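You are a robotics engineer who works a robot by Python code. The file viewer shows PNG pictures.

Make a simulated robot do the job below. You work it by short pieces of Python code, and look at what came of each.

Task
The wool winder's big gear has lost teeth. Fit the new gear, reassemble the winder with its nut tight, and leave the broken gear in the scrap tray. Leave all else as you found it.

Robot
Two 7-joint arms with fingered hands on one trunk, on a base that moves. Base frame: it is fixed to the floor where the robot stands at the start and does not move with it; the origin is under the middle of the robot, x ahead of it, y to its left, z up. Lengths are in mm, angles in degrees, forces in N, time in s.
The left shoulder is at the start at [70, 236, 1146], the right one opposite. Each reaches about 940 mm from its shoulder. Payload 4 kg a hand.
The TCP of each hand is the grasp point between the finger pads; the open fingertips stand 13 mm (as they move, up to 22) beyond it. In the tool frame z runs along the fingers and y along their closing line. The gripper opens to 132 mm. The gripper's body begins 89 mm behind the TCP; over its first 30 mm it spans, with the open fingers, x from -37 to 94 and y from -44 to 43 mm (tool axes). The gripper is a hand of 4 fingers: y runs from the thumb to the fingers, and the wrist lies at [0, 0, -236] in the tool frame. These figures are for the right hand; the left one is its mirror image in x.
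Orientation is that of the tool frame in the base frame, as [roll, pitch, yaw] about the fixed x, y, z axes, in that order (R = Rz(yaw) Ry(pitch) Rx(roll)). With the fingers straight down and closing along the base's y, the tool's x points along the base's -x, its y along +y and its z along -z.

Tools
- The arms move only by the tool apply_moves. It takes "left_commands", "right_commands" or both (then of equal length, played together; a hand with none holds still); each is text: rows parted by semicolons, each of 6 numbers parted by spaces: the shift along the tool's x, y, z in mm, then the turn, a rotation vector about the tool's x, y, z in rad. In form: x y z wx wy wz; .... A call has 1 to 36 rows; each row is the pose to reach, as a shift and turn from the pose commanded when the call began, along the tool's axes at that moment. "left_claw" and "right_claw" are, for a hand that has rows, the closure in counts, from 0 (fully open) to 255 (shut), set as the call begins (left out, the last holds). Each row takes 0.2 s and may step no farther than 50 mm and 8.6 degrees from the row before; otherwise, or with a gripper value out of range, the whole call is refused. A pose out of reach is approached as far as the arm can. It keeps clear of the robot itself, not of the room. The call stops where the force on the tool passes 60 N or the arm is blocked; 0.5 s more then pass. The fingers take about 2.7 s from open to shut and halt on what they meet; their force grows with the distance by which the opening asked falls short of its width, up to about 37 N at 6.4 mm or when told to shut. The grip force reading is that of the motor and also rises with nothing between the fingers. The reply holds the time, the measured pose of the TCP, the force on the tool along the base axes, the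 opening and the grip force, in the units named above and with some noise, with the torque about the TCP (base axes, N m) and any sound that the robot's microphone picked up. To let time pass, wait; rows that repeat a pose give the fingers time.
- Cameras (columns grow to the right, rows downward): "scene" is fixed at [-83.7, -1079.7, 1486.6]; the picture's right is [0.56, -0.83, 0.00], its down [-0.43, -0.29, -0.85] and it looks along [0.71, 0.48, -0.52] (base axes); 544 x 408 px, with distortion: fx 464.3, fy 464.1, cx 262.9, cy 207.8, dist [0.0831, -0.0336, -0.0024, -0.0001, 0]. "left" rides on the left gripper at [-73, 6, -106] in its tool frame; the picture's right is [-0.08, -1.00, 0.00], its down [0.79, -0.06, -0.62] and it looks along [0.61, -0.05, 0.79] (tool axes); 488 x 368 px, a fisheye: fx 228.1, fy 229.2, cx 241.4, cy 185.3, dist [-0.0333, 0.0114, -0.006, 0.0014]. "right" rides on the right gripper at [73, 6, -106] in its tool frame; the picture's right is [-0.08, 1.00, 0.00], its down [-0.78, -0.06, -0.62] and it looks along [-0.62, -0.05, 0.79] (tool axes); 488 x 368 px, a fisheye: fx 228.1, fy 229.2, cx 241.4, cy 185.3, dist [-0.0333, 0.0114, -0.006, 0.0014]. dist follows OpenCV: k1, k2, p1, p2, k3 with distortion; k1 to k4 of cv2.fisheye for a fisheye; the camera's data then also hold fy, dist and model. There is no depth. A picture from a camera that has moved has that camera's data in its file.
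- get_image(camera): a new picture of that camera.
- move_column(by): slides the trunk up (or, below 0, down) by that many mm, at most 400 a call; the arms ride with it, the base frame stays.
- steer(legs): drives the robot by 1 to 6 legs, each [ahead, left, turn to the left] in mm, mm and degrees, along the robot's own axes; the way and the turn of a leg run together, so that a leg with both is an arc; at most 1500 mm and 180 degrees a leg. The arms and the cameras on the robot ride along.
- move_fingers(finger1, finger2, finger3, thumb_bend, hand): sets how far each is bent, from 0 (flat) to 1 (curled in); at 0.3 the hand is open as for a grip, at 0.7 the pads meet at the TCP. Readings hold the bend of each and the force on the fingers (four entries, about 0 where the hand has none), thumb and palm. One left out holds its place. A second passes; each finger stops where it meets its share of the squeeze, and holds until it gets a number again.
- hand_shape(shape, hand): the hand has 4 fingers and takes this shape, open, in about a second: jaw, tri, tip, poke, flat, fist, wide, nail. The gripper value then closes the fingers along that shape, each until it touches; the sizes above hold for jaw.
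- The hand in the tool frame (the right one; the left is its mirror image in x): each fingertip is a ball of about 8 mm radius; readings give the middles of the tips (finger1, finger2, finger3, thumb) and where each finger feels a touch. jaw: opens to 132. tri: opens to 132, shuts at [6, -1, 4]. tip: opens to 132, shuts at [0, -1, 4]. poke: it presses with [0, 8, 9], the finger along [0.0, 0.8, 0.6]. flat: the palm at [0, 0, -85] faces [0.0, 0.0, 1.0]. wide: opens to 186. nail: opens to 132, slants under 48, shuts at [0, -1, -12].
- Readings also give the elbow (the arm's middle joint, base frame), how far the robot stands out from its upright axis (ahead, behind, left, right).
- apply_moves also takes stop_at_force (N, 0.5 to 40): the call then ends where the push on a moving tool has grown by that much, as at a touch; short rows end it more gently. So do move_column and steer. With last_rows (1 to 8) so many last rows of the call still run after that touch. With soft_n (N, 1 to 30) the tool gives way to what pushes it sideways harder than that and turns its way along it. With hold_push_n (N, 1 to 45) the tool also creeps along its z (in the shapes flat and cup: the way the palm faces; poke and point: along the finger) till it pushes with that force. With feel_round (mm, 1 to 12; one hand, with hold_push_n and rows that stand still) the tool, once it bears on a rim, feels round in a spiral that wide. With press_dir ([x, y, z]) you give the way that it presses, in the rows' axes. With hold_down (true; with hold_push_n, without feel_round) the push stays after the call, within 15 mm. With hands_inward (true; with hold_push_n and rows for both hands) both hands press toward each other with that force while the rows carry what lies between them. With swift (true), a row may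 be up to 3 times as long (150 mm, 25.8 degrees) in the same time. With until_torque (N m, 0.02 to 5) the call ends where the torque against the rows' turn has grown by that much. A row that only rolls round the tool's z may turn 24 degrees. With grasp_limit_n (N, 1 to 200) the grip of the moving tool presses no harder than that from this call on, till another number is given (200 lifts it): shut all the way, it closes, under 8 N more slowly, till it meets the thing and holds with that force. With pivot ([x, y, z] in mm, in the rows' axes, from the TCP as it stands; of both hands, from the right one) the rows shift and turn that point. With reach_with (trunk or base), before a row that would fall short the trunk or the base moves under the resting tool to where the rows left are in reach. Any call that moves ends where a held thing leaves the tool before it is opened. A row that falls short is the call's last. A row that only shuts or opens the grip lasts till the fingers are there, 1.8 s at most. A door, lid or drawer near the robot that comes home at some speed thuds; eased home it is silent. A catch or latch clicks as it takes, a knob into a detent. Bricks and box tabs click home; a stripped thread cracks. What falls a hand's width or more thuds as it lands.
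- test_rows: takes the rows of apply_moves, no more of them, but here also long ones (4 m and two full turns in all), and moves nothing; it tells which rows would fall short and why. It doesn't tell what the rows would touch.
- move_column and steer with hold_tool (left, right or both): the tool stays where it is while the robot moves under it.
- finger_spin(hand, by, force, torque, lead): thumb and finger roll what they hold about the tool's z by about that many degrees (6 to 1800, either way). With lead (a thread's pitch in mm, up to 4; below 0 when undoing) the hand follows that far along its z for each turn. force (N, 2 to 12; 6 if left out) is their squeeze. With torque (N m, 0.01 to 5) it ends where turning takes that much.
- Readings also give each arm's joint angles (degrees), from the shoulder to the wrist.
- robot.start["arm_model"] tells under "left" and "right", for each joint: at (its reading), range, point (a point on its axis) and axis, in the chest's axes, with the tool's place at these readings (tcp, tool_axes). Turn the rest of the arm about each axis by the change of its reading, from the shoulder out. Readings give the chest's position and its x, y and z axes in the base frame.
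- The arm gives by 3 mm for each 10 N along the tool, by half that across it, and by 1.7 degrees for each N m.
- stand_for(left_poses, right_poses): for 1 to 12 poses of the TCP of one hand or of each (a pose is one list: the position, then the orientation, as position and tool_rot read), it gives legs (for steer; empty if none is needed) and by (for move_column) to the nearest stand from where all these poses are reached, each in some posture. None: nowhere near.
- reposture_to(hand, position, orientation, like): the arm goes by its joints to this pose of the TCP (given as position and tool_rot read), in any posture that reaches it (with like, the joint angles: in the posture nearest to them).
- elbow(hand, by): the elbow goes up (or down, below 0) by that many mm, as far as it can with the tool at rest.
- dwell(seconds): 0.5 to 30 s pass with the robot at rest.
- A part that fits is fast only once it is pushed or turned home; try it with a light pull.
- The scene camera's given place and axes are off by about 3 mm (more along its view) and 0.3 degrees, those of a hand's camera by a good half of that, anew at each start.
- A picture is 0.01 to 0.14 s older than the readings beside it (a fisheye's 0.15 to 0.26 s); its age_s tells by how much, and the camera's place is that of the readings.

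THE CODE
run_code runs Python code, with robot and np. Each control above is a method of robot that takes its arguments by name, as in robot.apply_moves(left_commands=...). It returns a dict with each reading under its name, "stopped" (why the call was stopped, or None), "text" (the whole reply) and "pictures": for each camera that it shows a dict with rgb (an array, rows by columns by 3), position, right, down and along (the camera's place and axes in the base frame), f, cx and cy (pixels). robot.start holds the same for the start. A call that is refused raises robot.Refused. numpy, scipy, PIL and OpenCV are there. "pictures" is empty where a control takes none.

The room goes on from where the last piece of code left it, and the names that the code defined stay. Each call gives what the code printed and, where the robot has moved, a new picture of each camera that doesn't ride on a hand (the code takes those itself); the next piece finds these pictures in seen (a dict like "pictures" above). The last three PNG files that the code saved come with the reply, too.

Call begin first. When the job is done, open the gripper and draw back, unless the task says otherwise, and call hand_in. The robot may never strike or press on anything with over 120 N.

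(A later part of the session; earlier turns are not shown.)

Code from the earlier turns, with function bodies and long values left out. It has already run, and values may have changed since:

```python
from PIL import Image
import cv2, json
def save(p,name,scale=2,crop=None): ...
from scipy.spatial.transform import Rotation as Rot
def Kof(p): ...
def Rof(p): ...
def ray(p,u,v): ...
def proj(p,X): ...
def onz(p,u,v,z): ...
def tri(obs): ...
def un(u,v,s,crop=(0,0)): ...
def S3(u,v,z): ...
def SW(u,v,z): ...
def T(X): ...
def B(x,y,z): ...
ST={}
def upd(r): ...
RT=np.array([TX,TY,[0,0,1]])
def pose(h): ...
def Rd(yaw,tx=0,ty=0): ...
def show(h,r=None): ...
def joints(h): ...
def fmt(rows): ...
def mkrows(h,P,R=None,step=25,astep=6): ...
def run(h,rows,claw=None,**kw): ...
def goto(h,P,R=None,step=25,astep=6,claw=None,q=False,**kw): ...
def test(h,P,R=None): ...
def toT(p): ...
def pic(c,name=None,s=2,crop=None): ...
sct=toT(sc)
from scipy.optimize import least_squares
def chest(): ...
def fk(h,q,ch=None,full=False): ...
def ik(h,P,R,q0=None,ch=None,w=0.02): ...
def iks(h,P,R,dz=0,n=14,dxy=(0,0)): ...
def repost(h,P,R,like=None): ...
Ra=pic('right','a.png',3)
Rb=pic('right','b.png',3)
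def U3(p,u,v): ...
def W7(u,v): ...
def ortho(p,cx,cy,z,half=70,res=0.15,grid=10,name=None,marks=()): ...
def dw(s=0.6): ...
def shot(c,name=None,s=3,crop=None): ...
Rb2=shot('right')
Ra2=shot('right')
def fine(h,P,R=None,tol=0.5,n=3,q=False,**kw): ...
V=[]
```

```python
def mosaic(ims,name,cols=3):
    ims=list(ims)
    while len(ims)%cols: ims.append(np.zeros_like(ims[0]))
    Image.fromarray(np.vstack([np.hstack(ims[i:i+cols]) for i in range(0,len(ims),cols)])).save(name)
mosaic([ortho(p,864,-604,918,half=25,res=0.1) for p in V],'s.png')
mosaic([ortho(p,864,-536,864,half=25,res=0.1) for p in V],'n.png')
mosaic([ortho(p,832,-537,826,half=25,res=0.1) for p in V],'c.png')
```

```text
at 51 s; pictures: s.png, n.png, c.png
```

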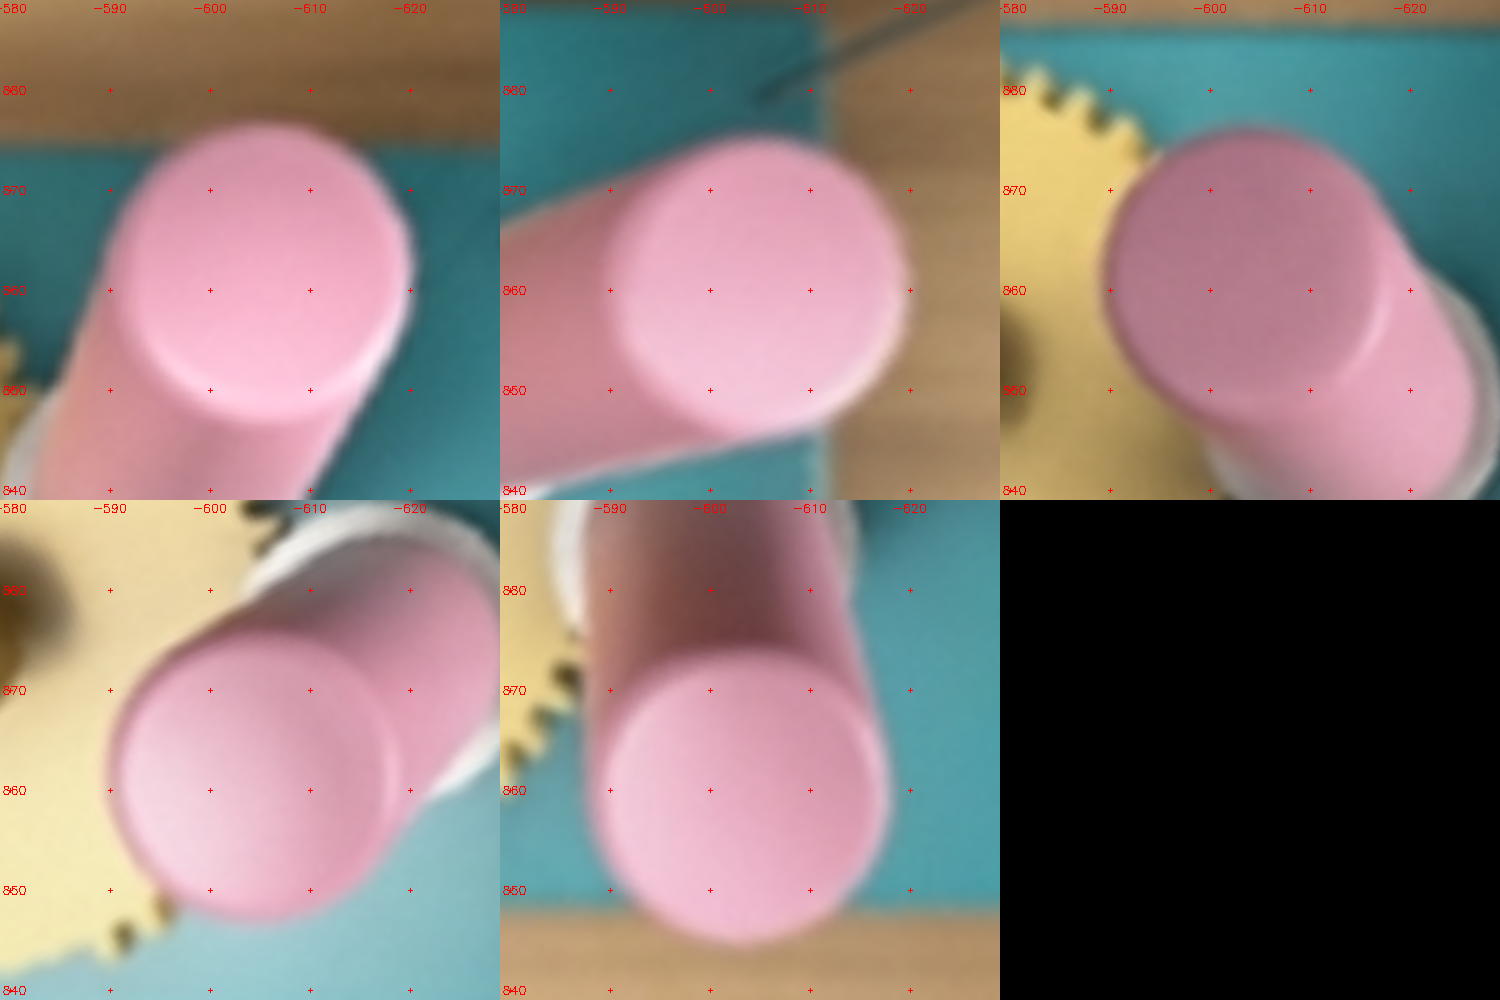

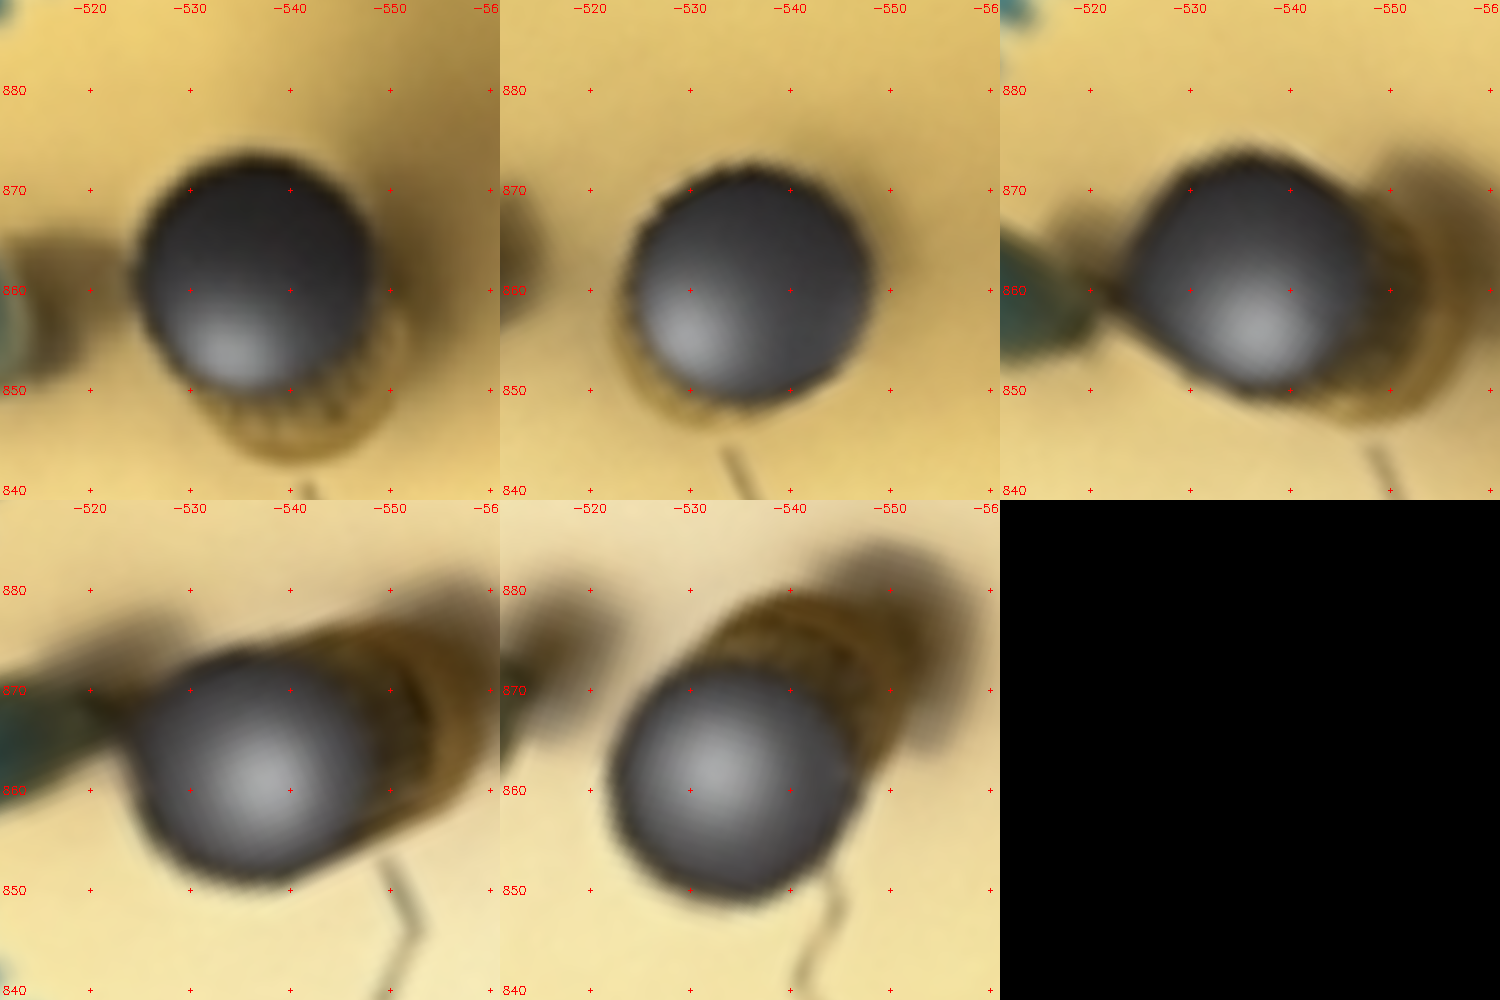

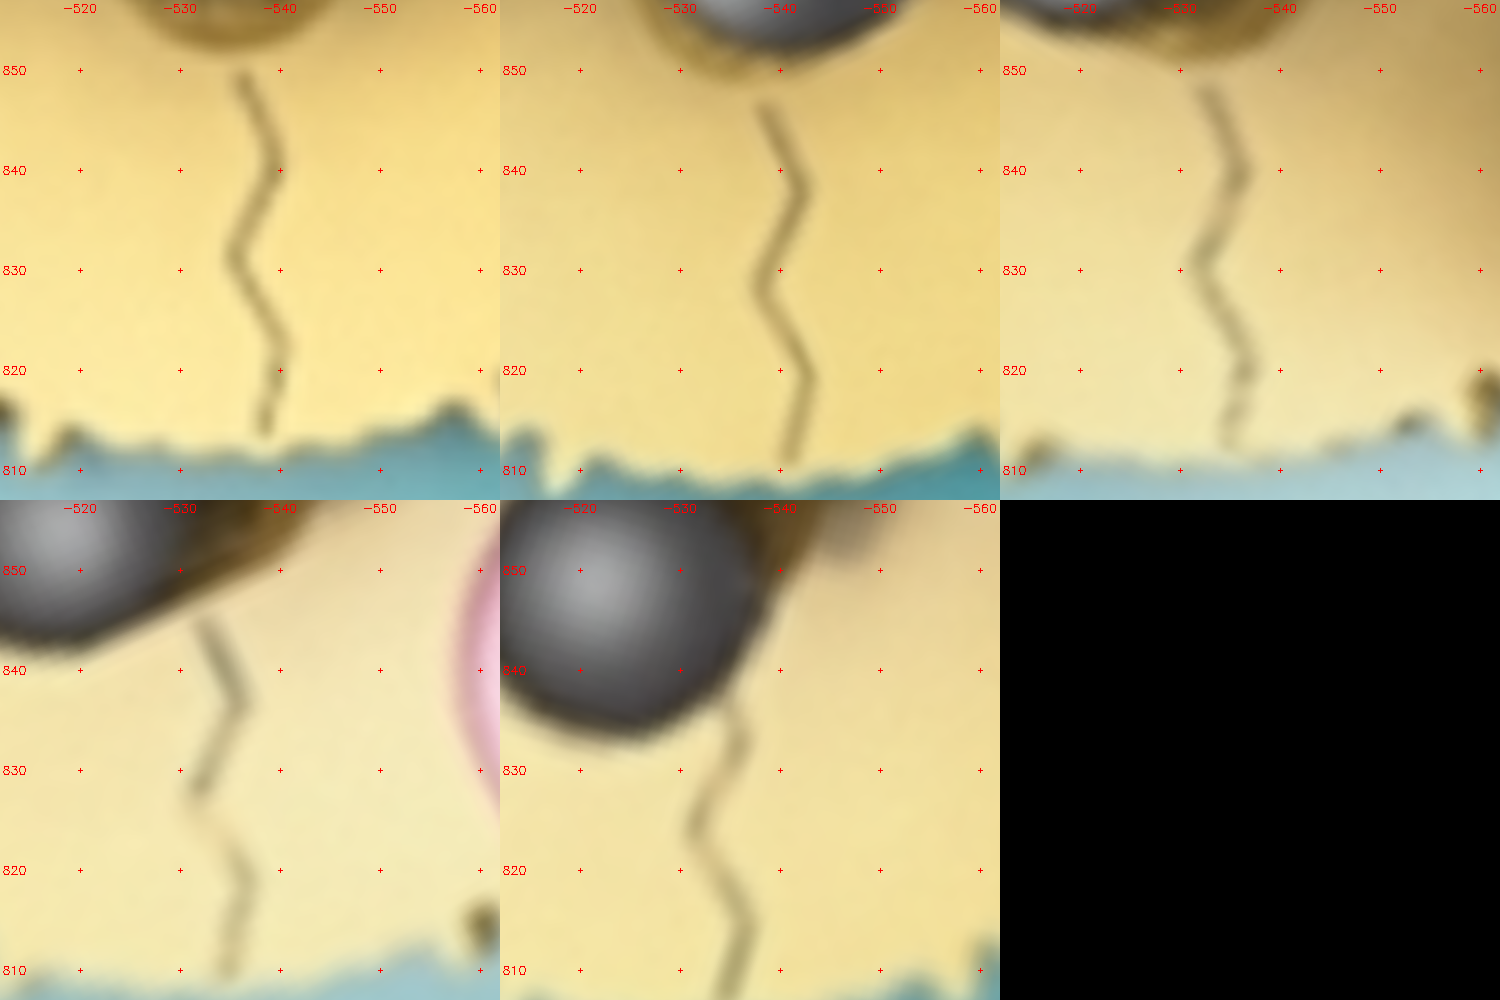

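```python
def tile(u,v,cx,cy,z,half=25,res=0.1):
    n=int(2*half/res); return np.array([cx+half-((v%n)+.5)*res, cy+half-((u%n)+.5)*res, z])
obs={}
for name,c,pts in [('spool',(864,-604,918),[(265,272),(760,286),(1248,274),(256,777),(741,797)]),
 ('nut',(864,-536,864),[(255,275),(749,286),(1248,274),(247,769),(731,783)]),
 ('a',(832,-537,826),[(276,163),(804,193),(1243,172),(243,703),(743,742)]),
 ('b',(832,-537,826),[(232,258),(759,288),(1198,265),(195,800),(693,836)]),
 ('c',(832,-537,826),[(283,350),(810,378),(1250,360),(250,887),(750,927)])]:
    obs[name]=[(p,proj(p,tile(u,v,*c))[0]) for p,(u,v) in zip(V,pts)]
    print(name,tri([(p,*uv) for p,uv in obs[name]]))
for p in V:
    P,R=p['tool']; print(R.T@(p['position']-P), Rot.from_matrix(R.T@Rof(p)).as_rotvec(degrees=True))
def corr(p,c):
    q=dict(p); R=Rof(p); q['position']=p['position']+R@c[:3]; R2=R@Rot.from_rotvec(np.radians(c[3:6])).as_matrix()
    q['right'],q['down'],q['along']=R2.T; return q
def ba(obs,sig=0.5):
    names=list(obs); X0=np.array([tri([(p,*uv) for p,uv in obs[n]])[0] for n in names])
    def f(x):
        c=x[:6]; X=x[6:].reshape(-1,3); r=[c[:3]/1.7,c[3:]/0.17]
        for n,Xi in zip(names,X):
            for p,uv in obs[n]: r.append((proj(corr(p,c),Xi)[0]-uv)/sig)
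        return np.concatenate(r)
    s=least_squares(f,np.r_[np.zeros(6),X0.ravel()]); cov=np.linalg.inv(s.jac.T@s.jac); sd=np.sqrt(np.diag(cov))
    print('c',s.x[:6],'sd',sd[:6],'rms px',sig*np.sqrt(np.mean(s.fun[6:]**2)))
    for i,n in enumerate(names): print(n,s.x[6+3*i:9+3*i],sd[6+3*i:9+3*i])
    return s.x[:6]
cR=ba(obs)
```

```text
spool (array([ 860.75, -604.3 ,  919.63]), [0.9, 0.7, 0.4, 1.1, 1.4])
nut (array([ 861.24, -535.75,  864.4 ]), [0.9, 0.9, 0.4, 0.9, 1.5])
a (array([ 838.34, -540.64,  837.51]), [0.5, 1.0, 0.7, 1.2, 1.7])
b (array([ 829.34, -536.26,  837.73]), [0.7, 1.1, 0.9, 1.0, 2.0])
c (array([ 820.58, -541.21,  837.18]), [0.5, 0.9, 0.5, 1.3, 1.7])
[  73.09    4.44 -106.96] [-28.88 -31.02  90.67]
[  73.38    5.72 -105.63] [-29.03 -31.19  90.56]
[  72.52    5.63 -105.48] [-29.03 -31.12  90.59]
[  74.29    6.77 -105.9 ] [-29.   -31.28  90.57]
[  72.85    6.97 -107.2 ] [-28.89 -31.35  90.72]
c [ 0.29 -2.06 -1.56  0.05  0.12  0.08] sd [0.46 1.63 1.66 0.16 0.13 0.15] rms px 0.45577349138527506
spool [ 860.51 -605.3   913.81] [0.21 0.66 3.87]
nut [ 860.95 -534.13  856.46] [0.27 0.96 5.18]
a [ 837.18 -539.18  828.48] [0.66 0.87 5.89]
b [ 827.83 -534.66  828.7 ] [0.86 0.98 5.89]
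c [ 818.76 -539.78  828.14] [1.05 0.87 5.91]
at 51 s; pictures: none, as the robot has not moved
```

```python
def t2(u,v): return tile(u,v,871,-550,826,90,.18)
for p,d in [(Rb2,dict(a=(438,665),b=(418,720),c=(443,775),nut=(398,497))),(Ra2,dict(a=(451,666),b=(425,720),c=(452,771),nut=(413,445)))]:
    for k,uv in d.items(): obs[k].append((p,proj(p,t2(*uv))[0]))
cR=ba(obs)
ps=[pic('right') for i in range(8)]
print(np.array([p['position'] for p in ps]).std(0), np.array([Rot.from_matrix(Rof(ps[0]).T@Rof(p)).as_rotvec(degrees=True) for p in ps]).std(0))
pp=[]
for i in range(6): dw(.5); pp.append(np.r_[pose('right')[0],ST['right_tool_rot']])
print(np.array(pp))
```

```text
c [ 0.01 -2.22 -1.82  0.06  0.26 -0.14] sd [0.45 1.19 1.4  0.15 0.12 0.13] rms px 0.4656744830717294
spool [ 860.63 -605.43  913.27] [0.2  0.25 1.96]
nut [ 860.78 -533.98  855.75] [0.24 0.29 2.12]
a [ 837.09 -539.16  827.91] [0.28 0.3  2.26]
b [ 827.58 -534.79  828.  ] [0.3  0.32 2.26]
c [ 818.41 -539.79  827.29] [0.33 0.31 2.26]
[0. 0. 0.] [0. 0. 0.]
[[ 863.12 -573.55  965.3  -179.8    -0.1   -30.3 ]
 [ 863.12 -573.55  965.2  -179.9    -0.1   -30.2 ]
 [ 863.12 -573.55  965.2  -179.9    -0.1   -30.2 ]
 [ 863.12 -573.55  965.2  -179.9    -0.1   -30.2 ]
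 [ 863.12 -573.55  965.2  -179.9    -0.1   -30.3 ]
 [ 863.12 -573.55  965.3  -179.9    -0.1   -30.3 ]]
at 54 s; pictures: scene
```

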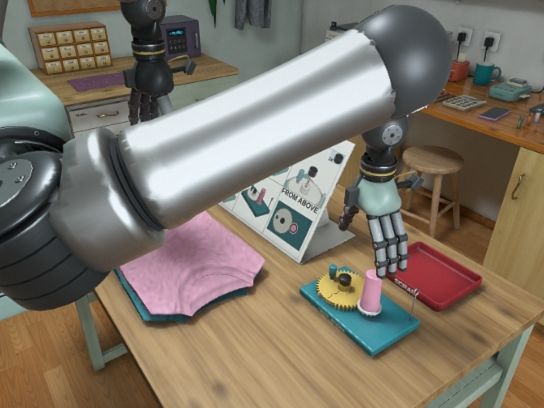

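```python
offs=np.mean([p['tool'][1].T@(p['position']-p['tool'][0]) for p in V],0); Rm=Rot.from_matrix([p['tool'][1].T@Rof(p) for p in V]).mean().as_matrix()
def fromtool(p):
    q=dict(p); P,R=p['tool']; q['position']=P+R@offs; q['right'],q['down'],q['along']=(R@Rm).T; return q
_=ba({k:[(fromtool(p),uv) for p,uv in v if 'tool' in p] for k,v in obs.items()})
goto('right',[720,-620,960],Rd(180),astep=8)
upd(robot.hand_shape(shape='tip',hand='right'))
r=run('right',[np.zeros(6)]*3,claw=200); print(r['text'])
```

```text
c [ 0.45 -0.03 -0.15 -0.04  0.09  0.03] sd [0.45 1.66 1.68 0.17 0.13 0.15] rms px 0.4513058101483908
spool [ 860.89 -603.74  919.32] [0.21 0.69 3.96]
nut [ 861.32 -535.2   864.46] [0.26 0.97 5.31]
a [ 838.42 -540.1   837.54] [0.66 0.89 6.02]
b [ 829.4  -535.74  837.75] [0.87 0.99 6.02]
c [ 820.64 -540.68  837.19] [1.07 0.88 6.04]
right T [ 720.43 -620.5   958.6 ] rpy [180.   0. 180.] F [0.05 0.44 0.3 ] tq [-0.02  0.02 -0.04] w 132.1 gf 0.1 | stop: None
clock: 62.5
left_position: [531.3, -403.3, 1112.5]
left_tool_rot: [179.8, -0.1, 161.2]
left_contact_force: [0.3, -0.5, 0.8]
left_mean force: [-0.08, 0.13, -0.1]
left_torque: [-0.01, 0.02, 0.0]
left_gripper_width: 131.9
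left_gripper_force: 0.1
left_shape: jaw
left_bend: [0.3, 0.3, 0.3, 0.3]
left_finger forces: [0.0, 0.0, 0.0, 0.0, 0.0, 0.1]
left_fingertips: [[-23.1, 74.4, 5.3], [0.0, 73.6, 5.8], [22.4, 74.2, 5.1], [-0.3, -75.2, 3.7]]
left_joint angles: [147.6, 47.1, -121.3, 134.2, -74.2, 35.8, -97.1]
left_elbow: [471.3, -115.3, 1455.5]
right_position: [457.5, -833.7, 958.5]
right_tool_rot: [180.0, -0.1, 159.6]
right_contact_force: [-0.4, 0.8, -0.1]
right_mean force: [0.13, 0.11, 0.0]
right_torque: [0.05, -0.01, -0.01]
right_gripper_width: 28.8
right_gripper_force: 0.0
right_shape: tip
right_bend: [0.01, 0.62, 0.01, 0.61]
right_finger forces: [0.0, 0.0, 0.0, 0.1, 0.1, 0.0]
right_fingertips: [[23.8, 102.9, -11.6], [0.2, 21.3, 4.8], [-22.9, 102.7, -11.6], [0.1, -23.7, 3.4]]
right_joint angles: [116.1, 41.5, -119.0, 119.8, -70.8, 11.1, 75.4]
right_elbow: [246.6, -1013.2, 1357.6]
right joints allow a turn about the tool's z of: [100.0, -250.0]
trunk travel left (down, up): [-730.0, 210.0]
robot x, y, heading: [96.8, -481.0, -20.5]
stands out: [507.0, 288.0, 551.0, 524.0]
chest position: [101.3, -483.3, 1249.1]
chest axes: [[0.938, -0.3467, -0.003], [0.3467, 0.938, -0.0001], [0.0029, -0.001, 1.0]]
at 63 s; pictures: scene
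```

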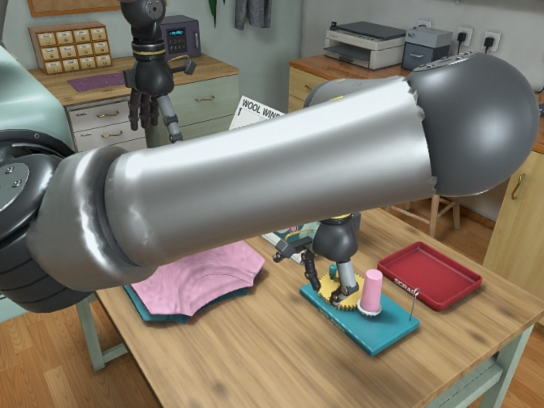

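```python
def rel(h,d,step=2,w=(0,0,0),astep=4,claw=None,tail=0,q=False,**kw):
    # d, w in T frame (w degrees)
    R=pose(h)[1]; dt=R.T@np.array(d,float); wt=R.T@np.radians(w)
    n=int(max(1,np.ceil(np.linalg.norm(d)/step),np.ceil(np.linalg.norm(w)/astep)))
    rows=[np.r_[dt,wt]*i/n for i in range(1,n+1)]; rows+= [rows[-1]]*tail
    r=run(h,rows,claw,**kw)
    if not q: show(h)
    return r
goto('right',[720,-620,835],Rd(180))
r=rel('right',[0,0,-35],step=1.2,stop_at_force=3); print(ST['right_fingertips'],ST['right_finger forces'])
dw(.6); show('right'); print(ST['right_mean force'])
Rt=pic('right','t.png',3)
rel('right',[0,0,40],step=10)
```

```text
right T [ 720.51 -620.15  834.2 ] rpy [-180.    -0.1 -179.9] F [-0.07 -0.67  0.1 ] tq [0.   0.02 0.02] w 29.1 gf 0.1 | stop: None
right T [ 721.59 -621.34  814.6 ] rpy [-180.    -0.1 -179.9] F [-0.01  0.32  0.  ] tq [-0.02 -0.01  0.02] w 29.1 gf 0.1 | stop: stopped in row 21 (right hand): the force on the tool changed by as much as was asked; the commanded pose now lies on the row's line, as far along as the tool got
[[23.8, 102.9, -11.6], [-0.3, 22.1, 5.4], [-22.9, 102.7, -11.6], [0.1, -23.7, 3.4]] [0.0, 0.1, 0.1, 0.0, 0.0, 0.0]
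right T [ 721.76 -619.78  815.  ] rpy [-180.    -0.1 -179.9] F [-0.87 -0.54 -0.3 ] tq [0.   0.02 0.03] w 29.1 gf 0.1 | stop: None
[0.01, -0.04, 0.05]
right T [ 719.68 -620.78  855.1 ] rpy [ 179.9    0.  -179.9] F [-1.16  0.53  0.1 ] tq [-0.04  0.01  0.02] w 29.1 gf 0.0 | stop: None
at 71 s; pictures: scene, t.png
```

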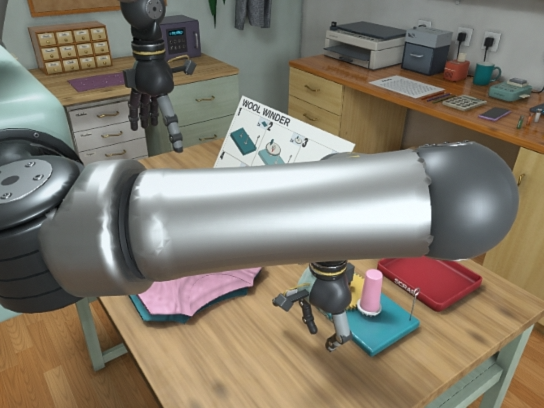

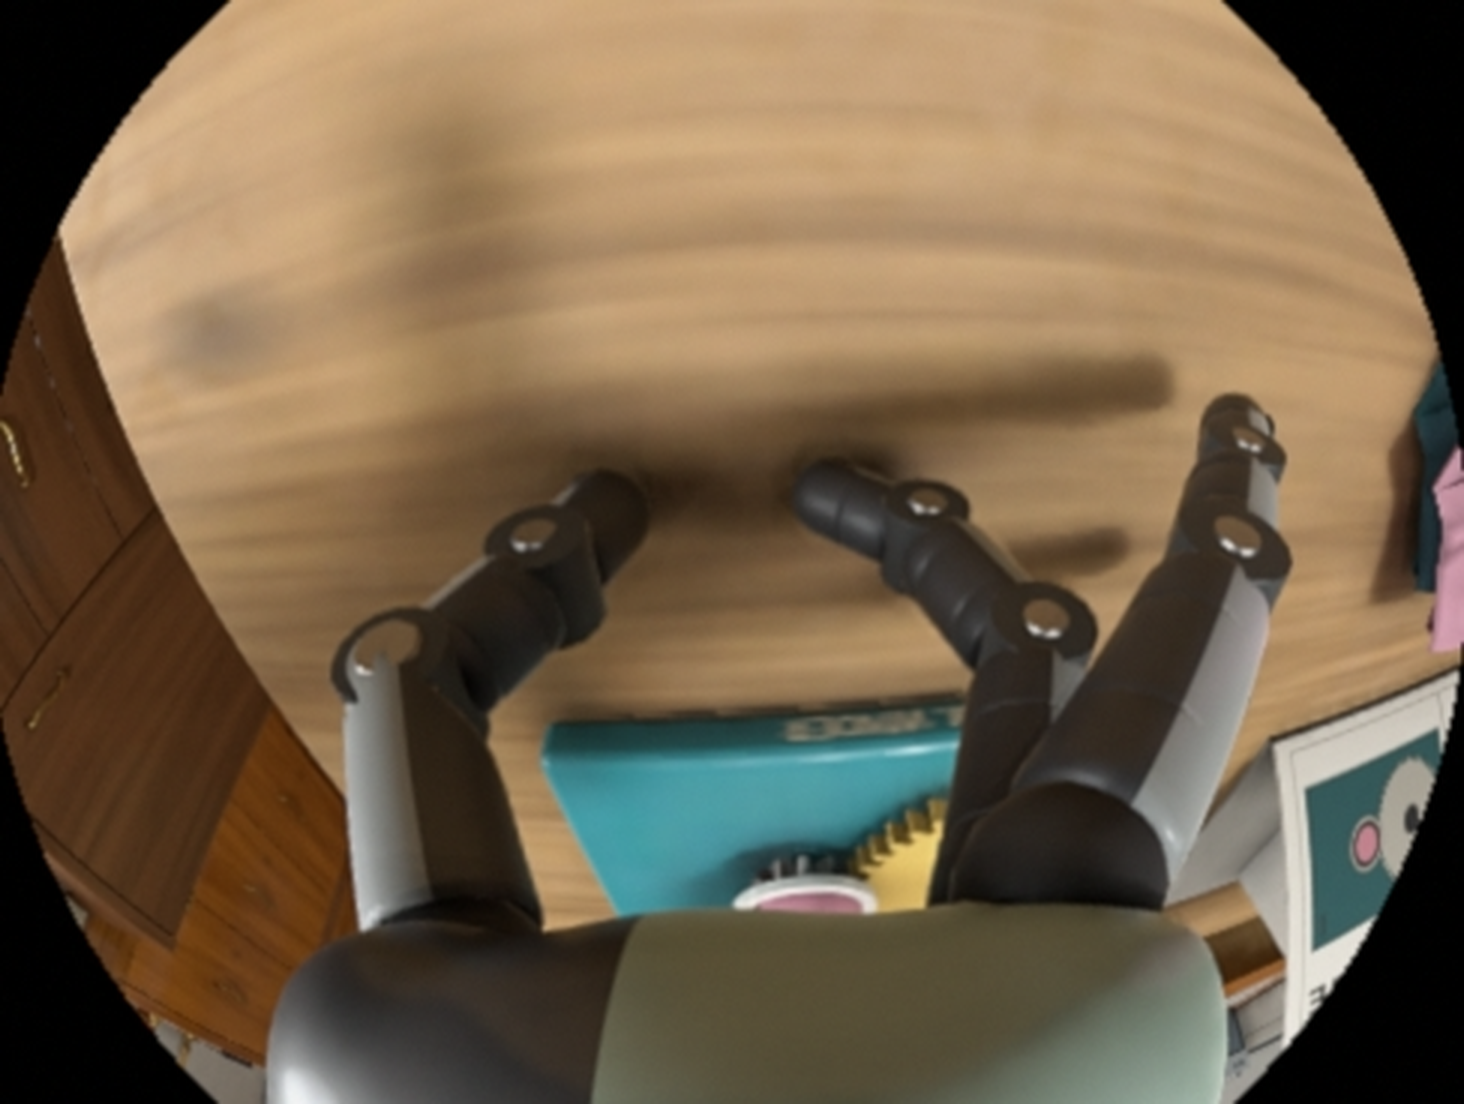

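```python
goto('right',[760,-620,960],Rd(180))
def claw(h,c,n=3,**kw):
    return run(h,[np.zeros(6)]*n,claw=c,**kw)
for s in ('tri','jaw','nail','tip'):
    upd(robot.hand_shape(shape=s,hand='right'))
    for c in (130,190,210):
        claw('right',c); dw(.5); print(s,c,ST['right_gripper_width'],ST['right_fingertips'])
```

```text
right T [ 760.49 -619.72  959.1 ] rpy [179.9  -0.1 179.6] F [0.6  0.12 0.1 ] tq [-0.01  0.03  0.02] w 29.1 gf 0.1 | stop: None
tri 130 65.0 [[23.2, 39.4, 5.0], [0.6, 40.3, 5.4], [-22.7, 99.3, -9.0], [-0.2, -42.9, 3.9]]
tri 190 32.9 [[23.2, 24.8, 5.3], [0.9, 24.7, 4.6], [-23.5, 102.9, -12.9], [0.3, -25.7, 3.9]]
tri 210 22.8 [[23.0, 19.4, 5.7], [-0.7, 19.2, 4.5], [-23.5, 102.1, -12.1], [0.4, -20.5, 3.0]]
jaw 130 63.9 [[23.4, 39.6, 4.5], [0.3, 39.9, 5.1], [-23.6, 40.5, 5.2], [0.1, -42.2, 3.0]]
jaw 190 34.2 [[23.1, 24.2, 4.1], [-0.1, 25.1, 4.3], [-22.8, 25.8, 5.3], [0.7, -26.3, 2.2]]
jaw 210 23.8 [[22.9, 19.6, 5.3], [-0.3, 19.1, 4.6], [-22.7, 19.1, 4.7], [0.0, -20.6, 2.1]]
nail 130 64.3 [[23.1, 101.4, -11.7], [-0.1, 39.5, 0.2], [-22.6, 103.2, -12.4], [0.0, -41.9, -1.6]]
nail 190 33.3 [[23.1, 101.4, -11.7], [0.2, 24.9, -11.4], [-22.7, 103.9, -12.2], [0.3, -27.2, -11.6]]
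nail 210 21.4 [[23.8, 103.1, -12.7], [0.3, 19.1, -11.3], [-22.7, 103.9, -12.2], [-0.3, -20.9, -11.4]]
tip 130 64.9 [[23.2, 101.1, -10.0], [-0.2, 39.7, 4.7], [-23.4, 100.8, -11.0], [-0.5, -41.0, 4.4]]
tip 190 33.2 [[22.9, 99.2, -8.7], [-0.1, 25.0, 6.3], [-22.3, 99.8, -10.8], [-0.6, -28.6, 2.7]]
tip 210 23.2 [[23.1, 101.3, -11.2], [-0.4, 18.9, 4.3], [-22.9, 100.9, -11.4], [-0.2, -21.1, 1.7]]
at 104 s; pictures: scene
```

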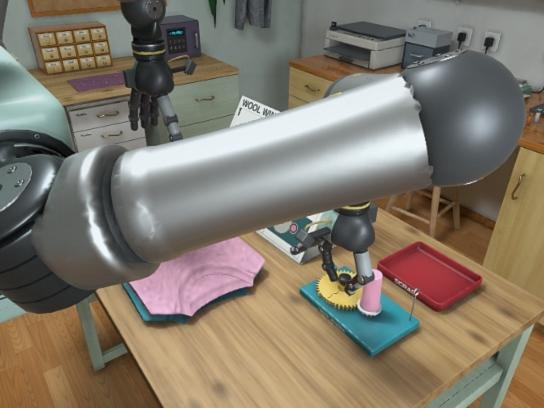

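```python
def cw(w): return int(round(255*(1-w/132)))
def shotc(h,name=None,s=3,crop=None):
    p=shot(h,name,s,crop); q=corr(p,CC[h]); q['tool']=pose(h); return q
CC={'right':cR,'left':np.zeros(6)}
SP=np.array([860.7,-605.2])
goto('right',[860.7,-604.4,950],Rd(180),claw=cw(65)); fine('right',[860.7,-604.4,950],Rd(180))
p1=shotc('right')
goto('right',[860.7,-604.4,892],Rd(180),step=6,stop_at_force=6); fine('right',[860.7,-604.4,892],Rd(180))
p2=shotc('right','b.png')
mosaic([ortho(p,861,-605,913.5,half=25,res=0.1,marks=[(860.7,-605.2,15.3)]) for p in (p1,p2)],'s.png',2)
```

```text
right T [ 862.68 -603.5   947.4 ] rpy [-179.7    0.2 -179.8] F [-0.71 -0.37 -0.2 ] tq [ 0.01 -0.02  0.01] w 64.2 gf 0.0 | stop: None
right T [ 859.52 -603.61  950.  ] rpy [-180.    -0.5 -179.9] F [-0.36 -0.46  0.4 ] tq [-0.    0.01 -0.03] w 64.2 gf 0.1 | stop: None
right T [ 862.05 -606.94  891.9 ] rpy [ 179.9    0.1 -179.8] F [-0.13 -0.8  -0.1 ] tq [-0.    0.04 -0.01] w 64.2 gf 0.0 | stop: None
right T [ 859.42 -605.04  893.  ] rpy [ 179.9    0.  -179.8] F [ 0.32 -0.84 -0.6 ] tq [-0.04 -0.    0.01] w 64.2 gf 0.0 | stop: None
at 116 s; pictures: scene, b.png, s.png
```

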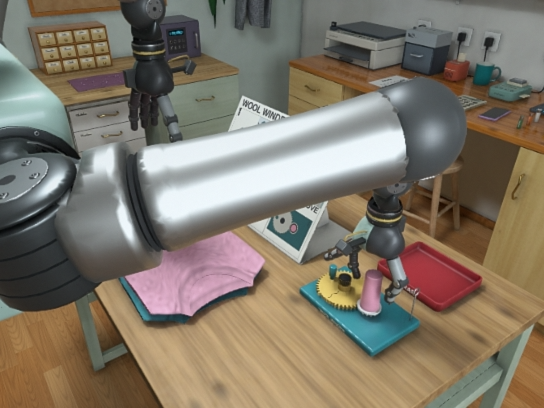

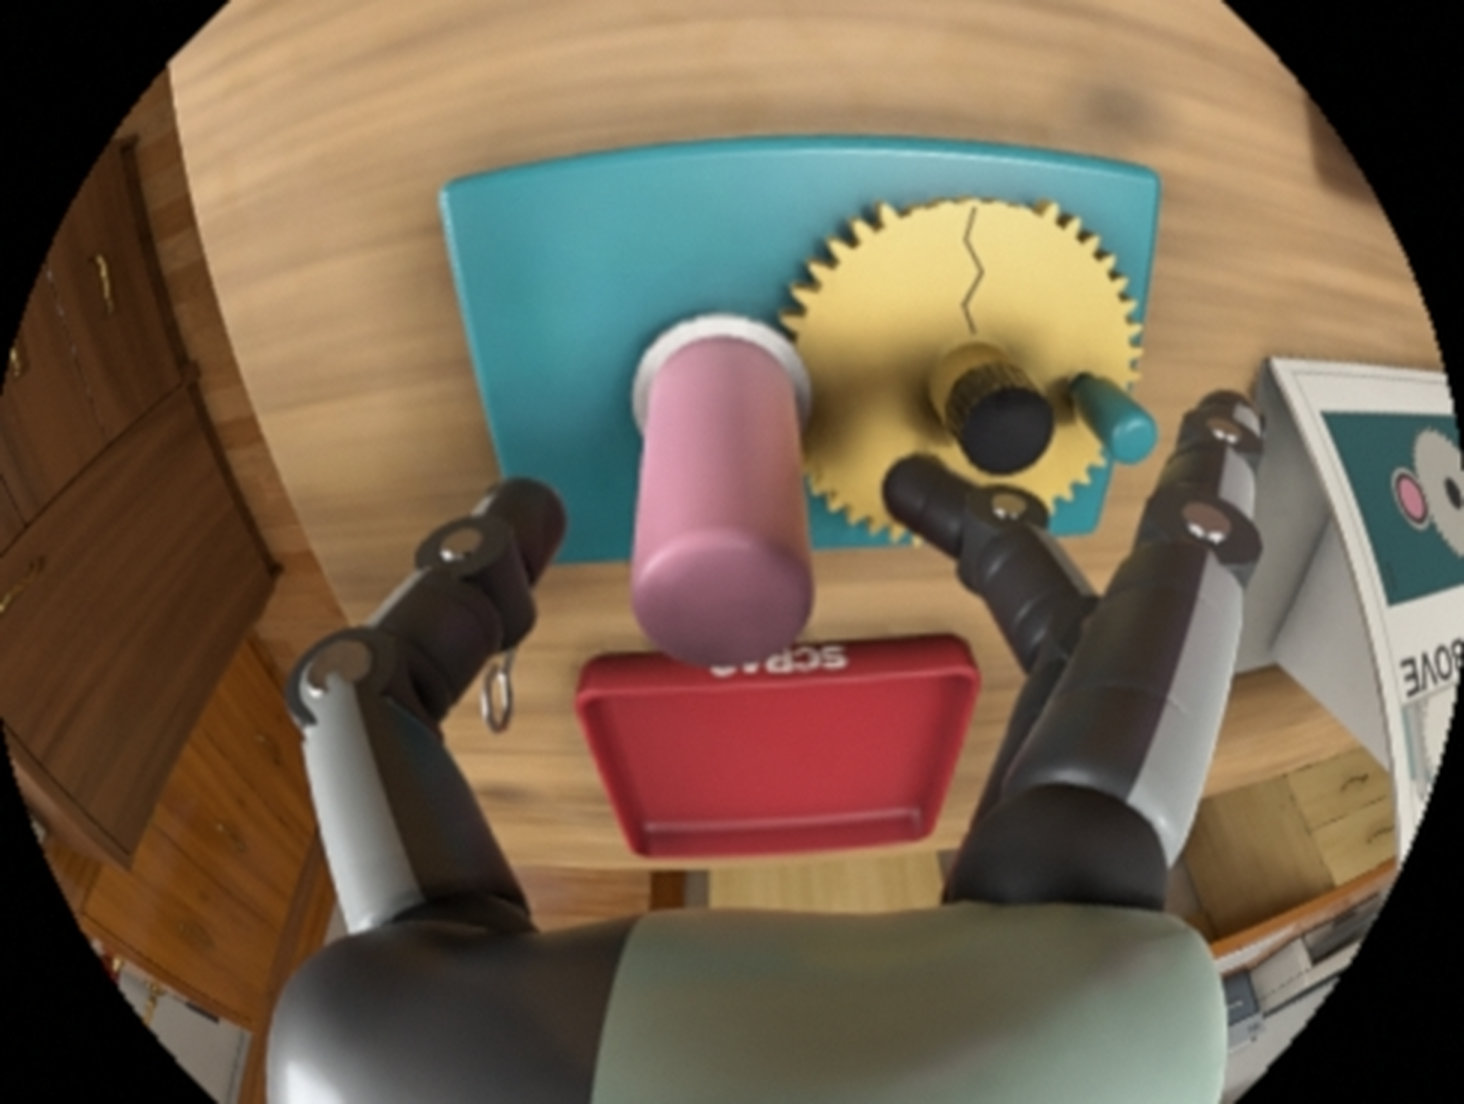

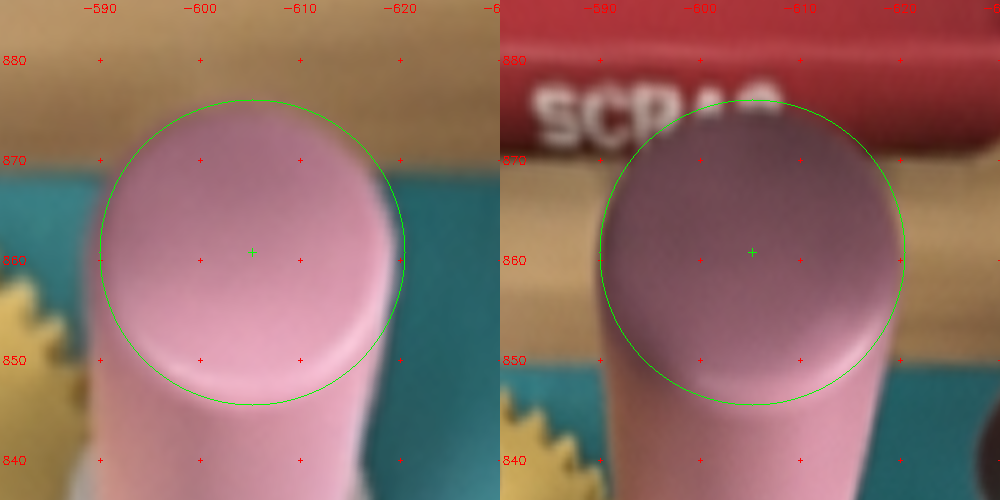

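```python
for d in ([0.5,0,0],[0.5,0,0],[0,0.3,0],[0,0,-0.5]):
    rel('right',d,tail=1,q=True); dw(.5); show('right')
```

```text
right T [ 860.6  -603.64  892.  ] rpy [ 179.9    0.1 -179.8] F [ 0.08 -0.5   0.4 ] tq [0.01 0.03 0.  ] w 64.2 gf 0.0 | stop: None
right T [ 860.66 -603.51  891.8 ] rpy [ 179.9    0.  -179.8] F [-0.56 -0.21 -0.6 ] tq [ 0.   -0.01  0.01] w 64.2 gf 0.0 | stop: None
right T [ 860.87 -604.93  891.2 ] rpy [ 179.9    0.  -179.8] F [ 0.26 -0.12  0.  ] tq [-0.02  0.02  0.  ] w 64.2 gf 0.2 | stop: None
right T [ 862.07 -605.01  892.3 ] rpy [ 179.9    0.  -179.8] F [ 0.28  0.11 -0.4 ] tq [0.03 0.   0.  ] w 64.2 gf 0.0 | stop: None
at 120 s; pictures: scene
```

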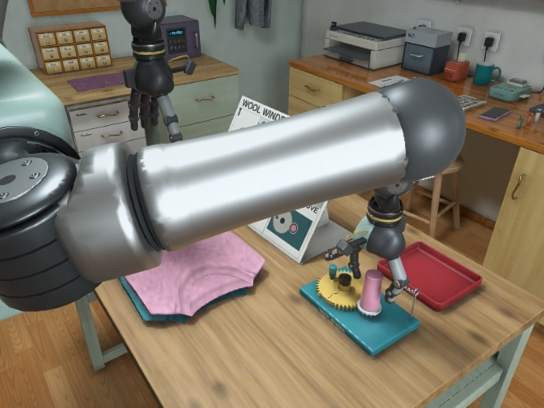

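```python
def avgpose(h,n=6,a=0.1):
    out=[];cum=np.zeros(3); Rs=[]; cams=[]
    for i in range(n):
        d=np.array([0,0,a*(1 if i%2==0 else -1)])
        rel(h,d,q=True); cum+=d; p,R=pose(h); out.append(p-cum); Rs.append(R)
    out=np.array(out)+cum
    return out.mean(0),Rot.from_matrix(Rs).mean().as_matrix(),out
m,Rr,o=avgpose('right',8); print(o,m,o.std(0),ST['clock'])
```

```text
[[ 862.13 -604.88  892.2 ]
 [ 862.13 -604.88  892.3 ]
 [ 861.22 -602.45  891.3 ]
 [ 861.31 -602.41  891.5 ]
 [ 861.35 -602.5   891.4 ]
 [ 861.36 -605.38  892.1 ]
 [ 861.39 -605.48  892.1 ]
 [ 861.39 -605.48  892.2 ]] [ 861.54 -604.18  891.89] [0.35 1.36 0.39] 123.2
at 123 s; pictures: scene
```

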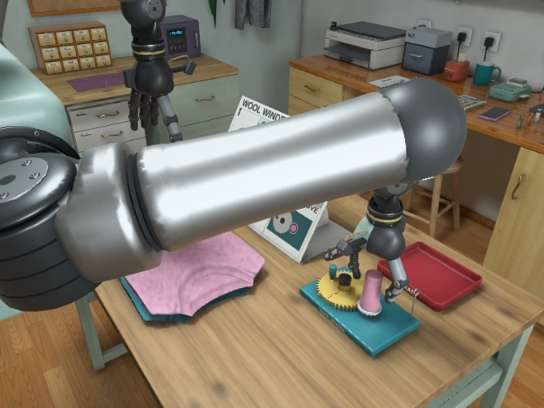

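```python
def meas(h): return T(ST[h+'_position']), RT@Rot.from_euler('xyz',ST[h+'_tool_rot'],degrees=True).as_matrix()
EST={}
def reset(h): P,R=meas(h); EST[h]=[P,R,0.8**2]
for h in('left','right'): reset(h)
EST['right'][0]=np.array([861.2,-604.25,891.8]); EST['right'][2]=0.3**2
def pose(h): return EST[h][0].copy(),EST[h][1].copy()
def filt(h,rows,r,special):
    P,R,v=EST[h]; last=np.array(rows[-1]); Pm,Rm_=meas(h)
    Pn=P+R@last[:3]; Rn=R@Rot.from_rotvec(last[3:]).as_matrix()
    L=np.linalg.norm(last[:3])+200*np.linalg.norm(last[3:])
    if r['stopped'] or special or np.linalg.norm(Pm-Pn)>5: reset(h); return
    if L<0.3: EST[h]=[Pn,Rn,v]; return
    v+=0.03**2+(0.004*L)**2; K=v/(v+0.8**2)
    if np.linalg.norm(ST[h+'_contact_force'])>4: K=0
    e=Rot.from_matrix(Rn.T@Rm_).as_rotvec()
    EST[h]=[Pn+K*(Pm-Pn),Rn@Rot.from_rotvec(0.3*e).as_matrix(),(1-K)*v]
def run(h,rows,claw=None,**kw):
    a={h+'_commands':fmt(rows)}
    if claw is not None: a[h+'_claw']=int(claw)
    r=upd(robot.apply_moves(**a,**kw))
    filt(h,rows,r,any(k in kw for k in('hold_push_n','soft_n','pivot','reach_with')))
    for line in r['text'].split('\n'):
        if 'sound' in line or 'heard' in line or 'microphone' in line: print('!!',line)
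    return r
def show(h,r=None):
    p,R=pose(h); e=Rot.from_matrix(meas(h)[1]).as_euler('xyz',degrees=True)
    print(h,'est',p,'meas',meas(h)[0],'rpy',e,'F',T(ST[h+'_contact_force']),'tq',T(ST[h+'_torque']),'w',ST[h+'_gripper_width'],'gf',ST[h+'_gripper_force'],'| stop:',ST.get('stopped'))
def jig(h,n=4,a=0.6):
    for i in range(n): rel(h,[0,0,a*(1 if i%2==0 else -1)],q=True,tail=1)
def fine(h,P,R=None,n=4,q=False):
    jig(h,n); goto(h,P,R,q=q)
def shotc(h,name=None,s=3,crop=None):
    p=shot(h,name,s,crop); P,R=pose(h); q=dict(p)
    q['position']=P+R@MO[h][0]; q['right'],q['down'],q['along']=(meas(h)[1]@MO[h][1]).T
    q=corr(q,CC[h]); q['tool']=(P,R); return q
MO={'right':(np.array([73,6,-106.]),Rm)}
print(offs)
KNOWN=set(ST)
def extra(r):
    for line in r['text'].split('\n'):
        k=line.split(':')[0]
        if k not in KNOWN: print('>>',line)
goto('right',[860.7,-604.4,892],Rd(180))
r=claw('right',255,n=6,grasp_limit_n=10); extra(r); dw(1); show('right'); print(ST['right_fingertips'],ST['right_finger forces'],ST['right_mean force'])
SPOOL_GRIP=pose('right')
r=rel('right',[0,0,6],step=1,stop_at_force=8,tail=2); extra(r); dw(1); print(ST['right_mean force'])
p=shotc('right','b.png')
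```

```text
[  73.22    5.91 -106.23]
right est [ 860.49 -604.42  891.86] meas [ 859.02 -604.55  890.9 ] rpy [-179.8    0.2  179.8] F [-1.08  0.02 -0.3 ] tq [-0.04  0.02  0.  ] w 64.2 gf 0.1 | stop: None
>> right_touch: [-, [-0.9, 16.6, 4.5], -, [0.0, -16.8, 3.8]]
right est [ 860.49 -604.42  891.86] meas [ 859.11 -604.52  890.7 ] rpy [-179.8    0.1  179.8] F [ 0.42  0.58 -0.1 ] tq [0.01 0.04 0.01] w 29.4 gf 10.1 | stop: None
[[23.3, 78.0, 3.0], [0.5, 21.4, 5.1], [-23.0, 88.7, -1.2], [0.6, -23.6, 3.5]] [0.0, 8.7, 0.0, 0.0, 8.3, 0.0] [0.02, 0.21, -0.11]
right est [ 860.49 -604.42  897.86] meas [ 860.15 -603.59  898.7 ] rpy [-179.9    0.1  179.8] F [-3.8  -0.68  1.1 ] tq [0.01 0.03 0.01] w 28.9 gf 10.3 | stop: None
>> right_touch: [-, [-1.1, 16.2, 4.8], -, [-0.6, -16.2, 3.8]]
[-3.48, 1.46, 1.39]
at 132 s; pictures: scene, b.png
```

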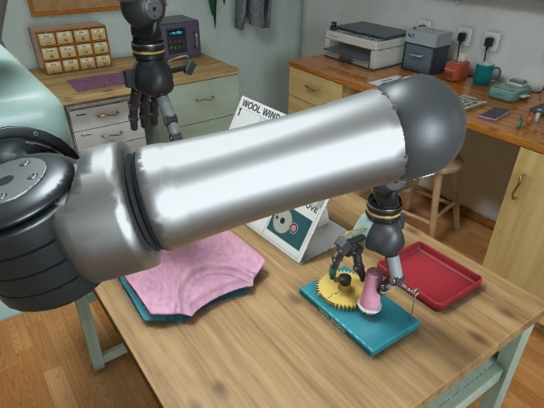

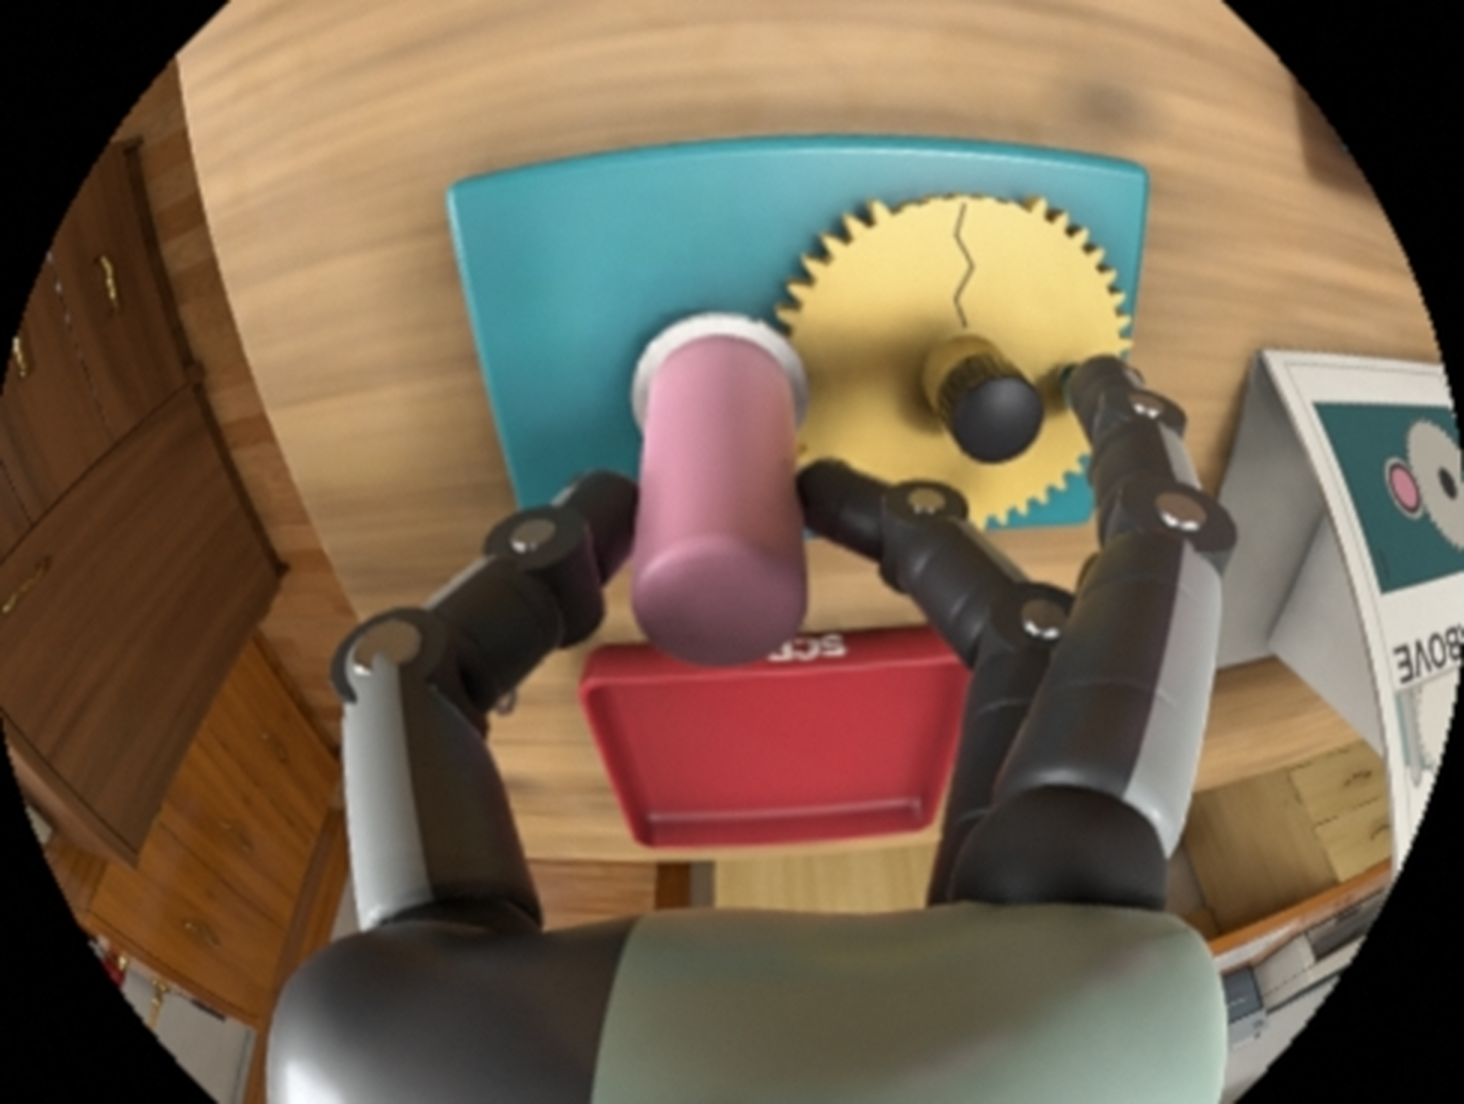

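```python
def mf(h,s=0.8): dw(s); f=T(ST[h+'_mean force']); return f
r=rel('right',[-0.4,0,0],tail=2,q=True); print(mf('right'))
for i in range(5):
    r=rel('right',[0,0,6],step=1.5,stop_at_force=6,tail=1,q=True); f=mf('right'); print(pose('right')[0],f,ST['right_gripper_width'],ST.get('right_touch'),r['stopped'])
    if r['stopped'] or np.linalg.norm(f)>6: break
p=shotc('right','b.png')
```

```text
[-2.49  0.58  1.17]
[ 860.03 -604.33  903.73] [-2.8   0.52 -2.71] 28.7 [None, [-1.0, 16.2, 5.5], None, [-0.9, -16.6, 4.1]] None
[ 860.01 -604.23  909.73] [-2.31  1.37 -2.02] 28.7 [None, [-1.3, 15.6, 4.5], None, [-0.7, -17.0, 4.0]] None
[ 860.04 -604.09  915.66] [-0.01  0.07 -0.61] 28.7 [None, [-1.2, 16.0, 4.6], None, [-0.7, -16.4, 3.6]] None
[ 860.02 -604.1   921.71] [-0.14  1.13 -0.23] 28.6 [None, [-1.3, 15.5, 5.0], None, [-1.3, -16.8, 3.1]] None
[ 859.98 -604.12  927.74] [-0.13  1.2  -0.76] 28.6 [None, [-1.6, 16.8, 4.9], None, [-1.0, -16.5, 2.8]] None
at 144 s; pictures: scene, b.png
```

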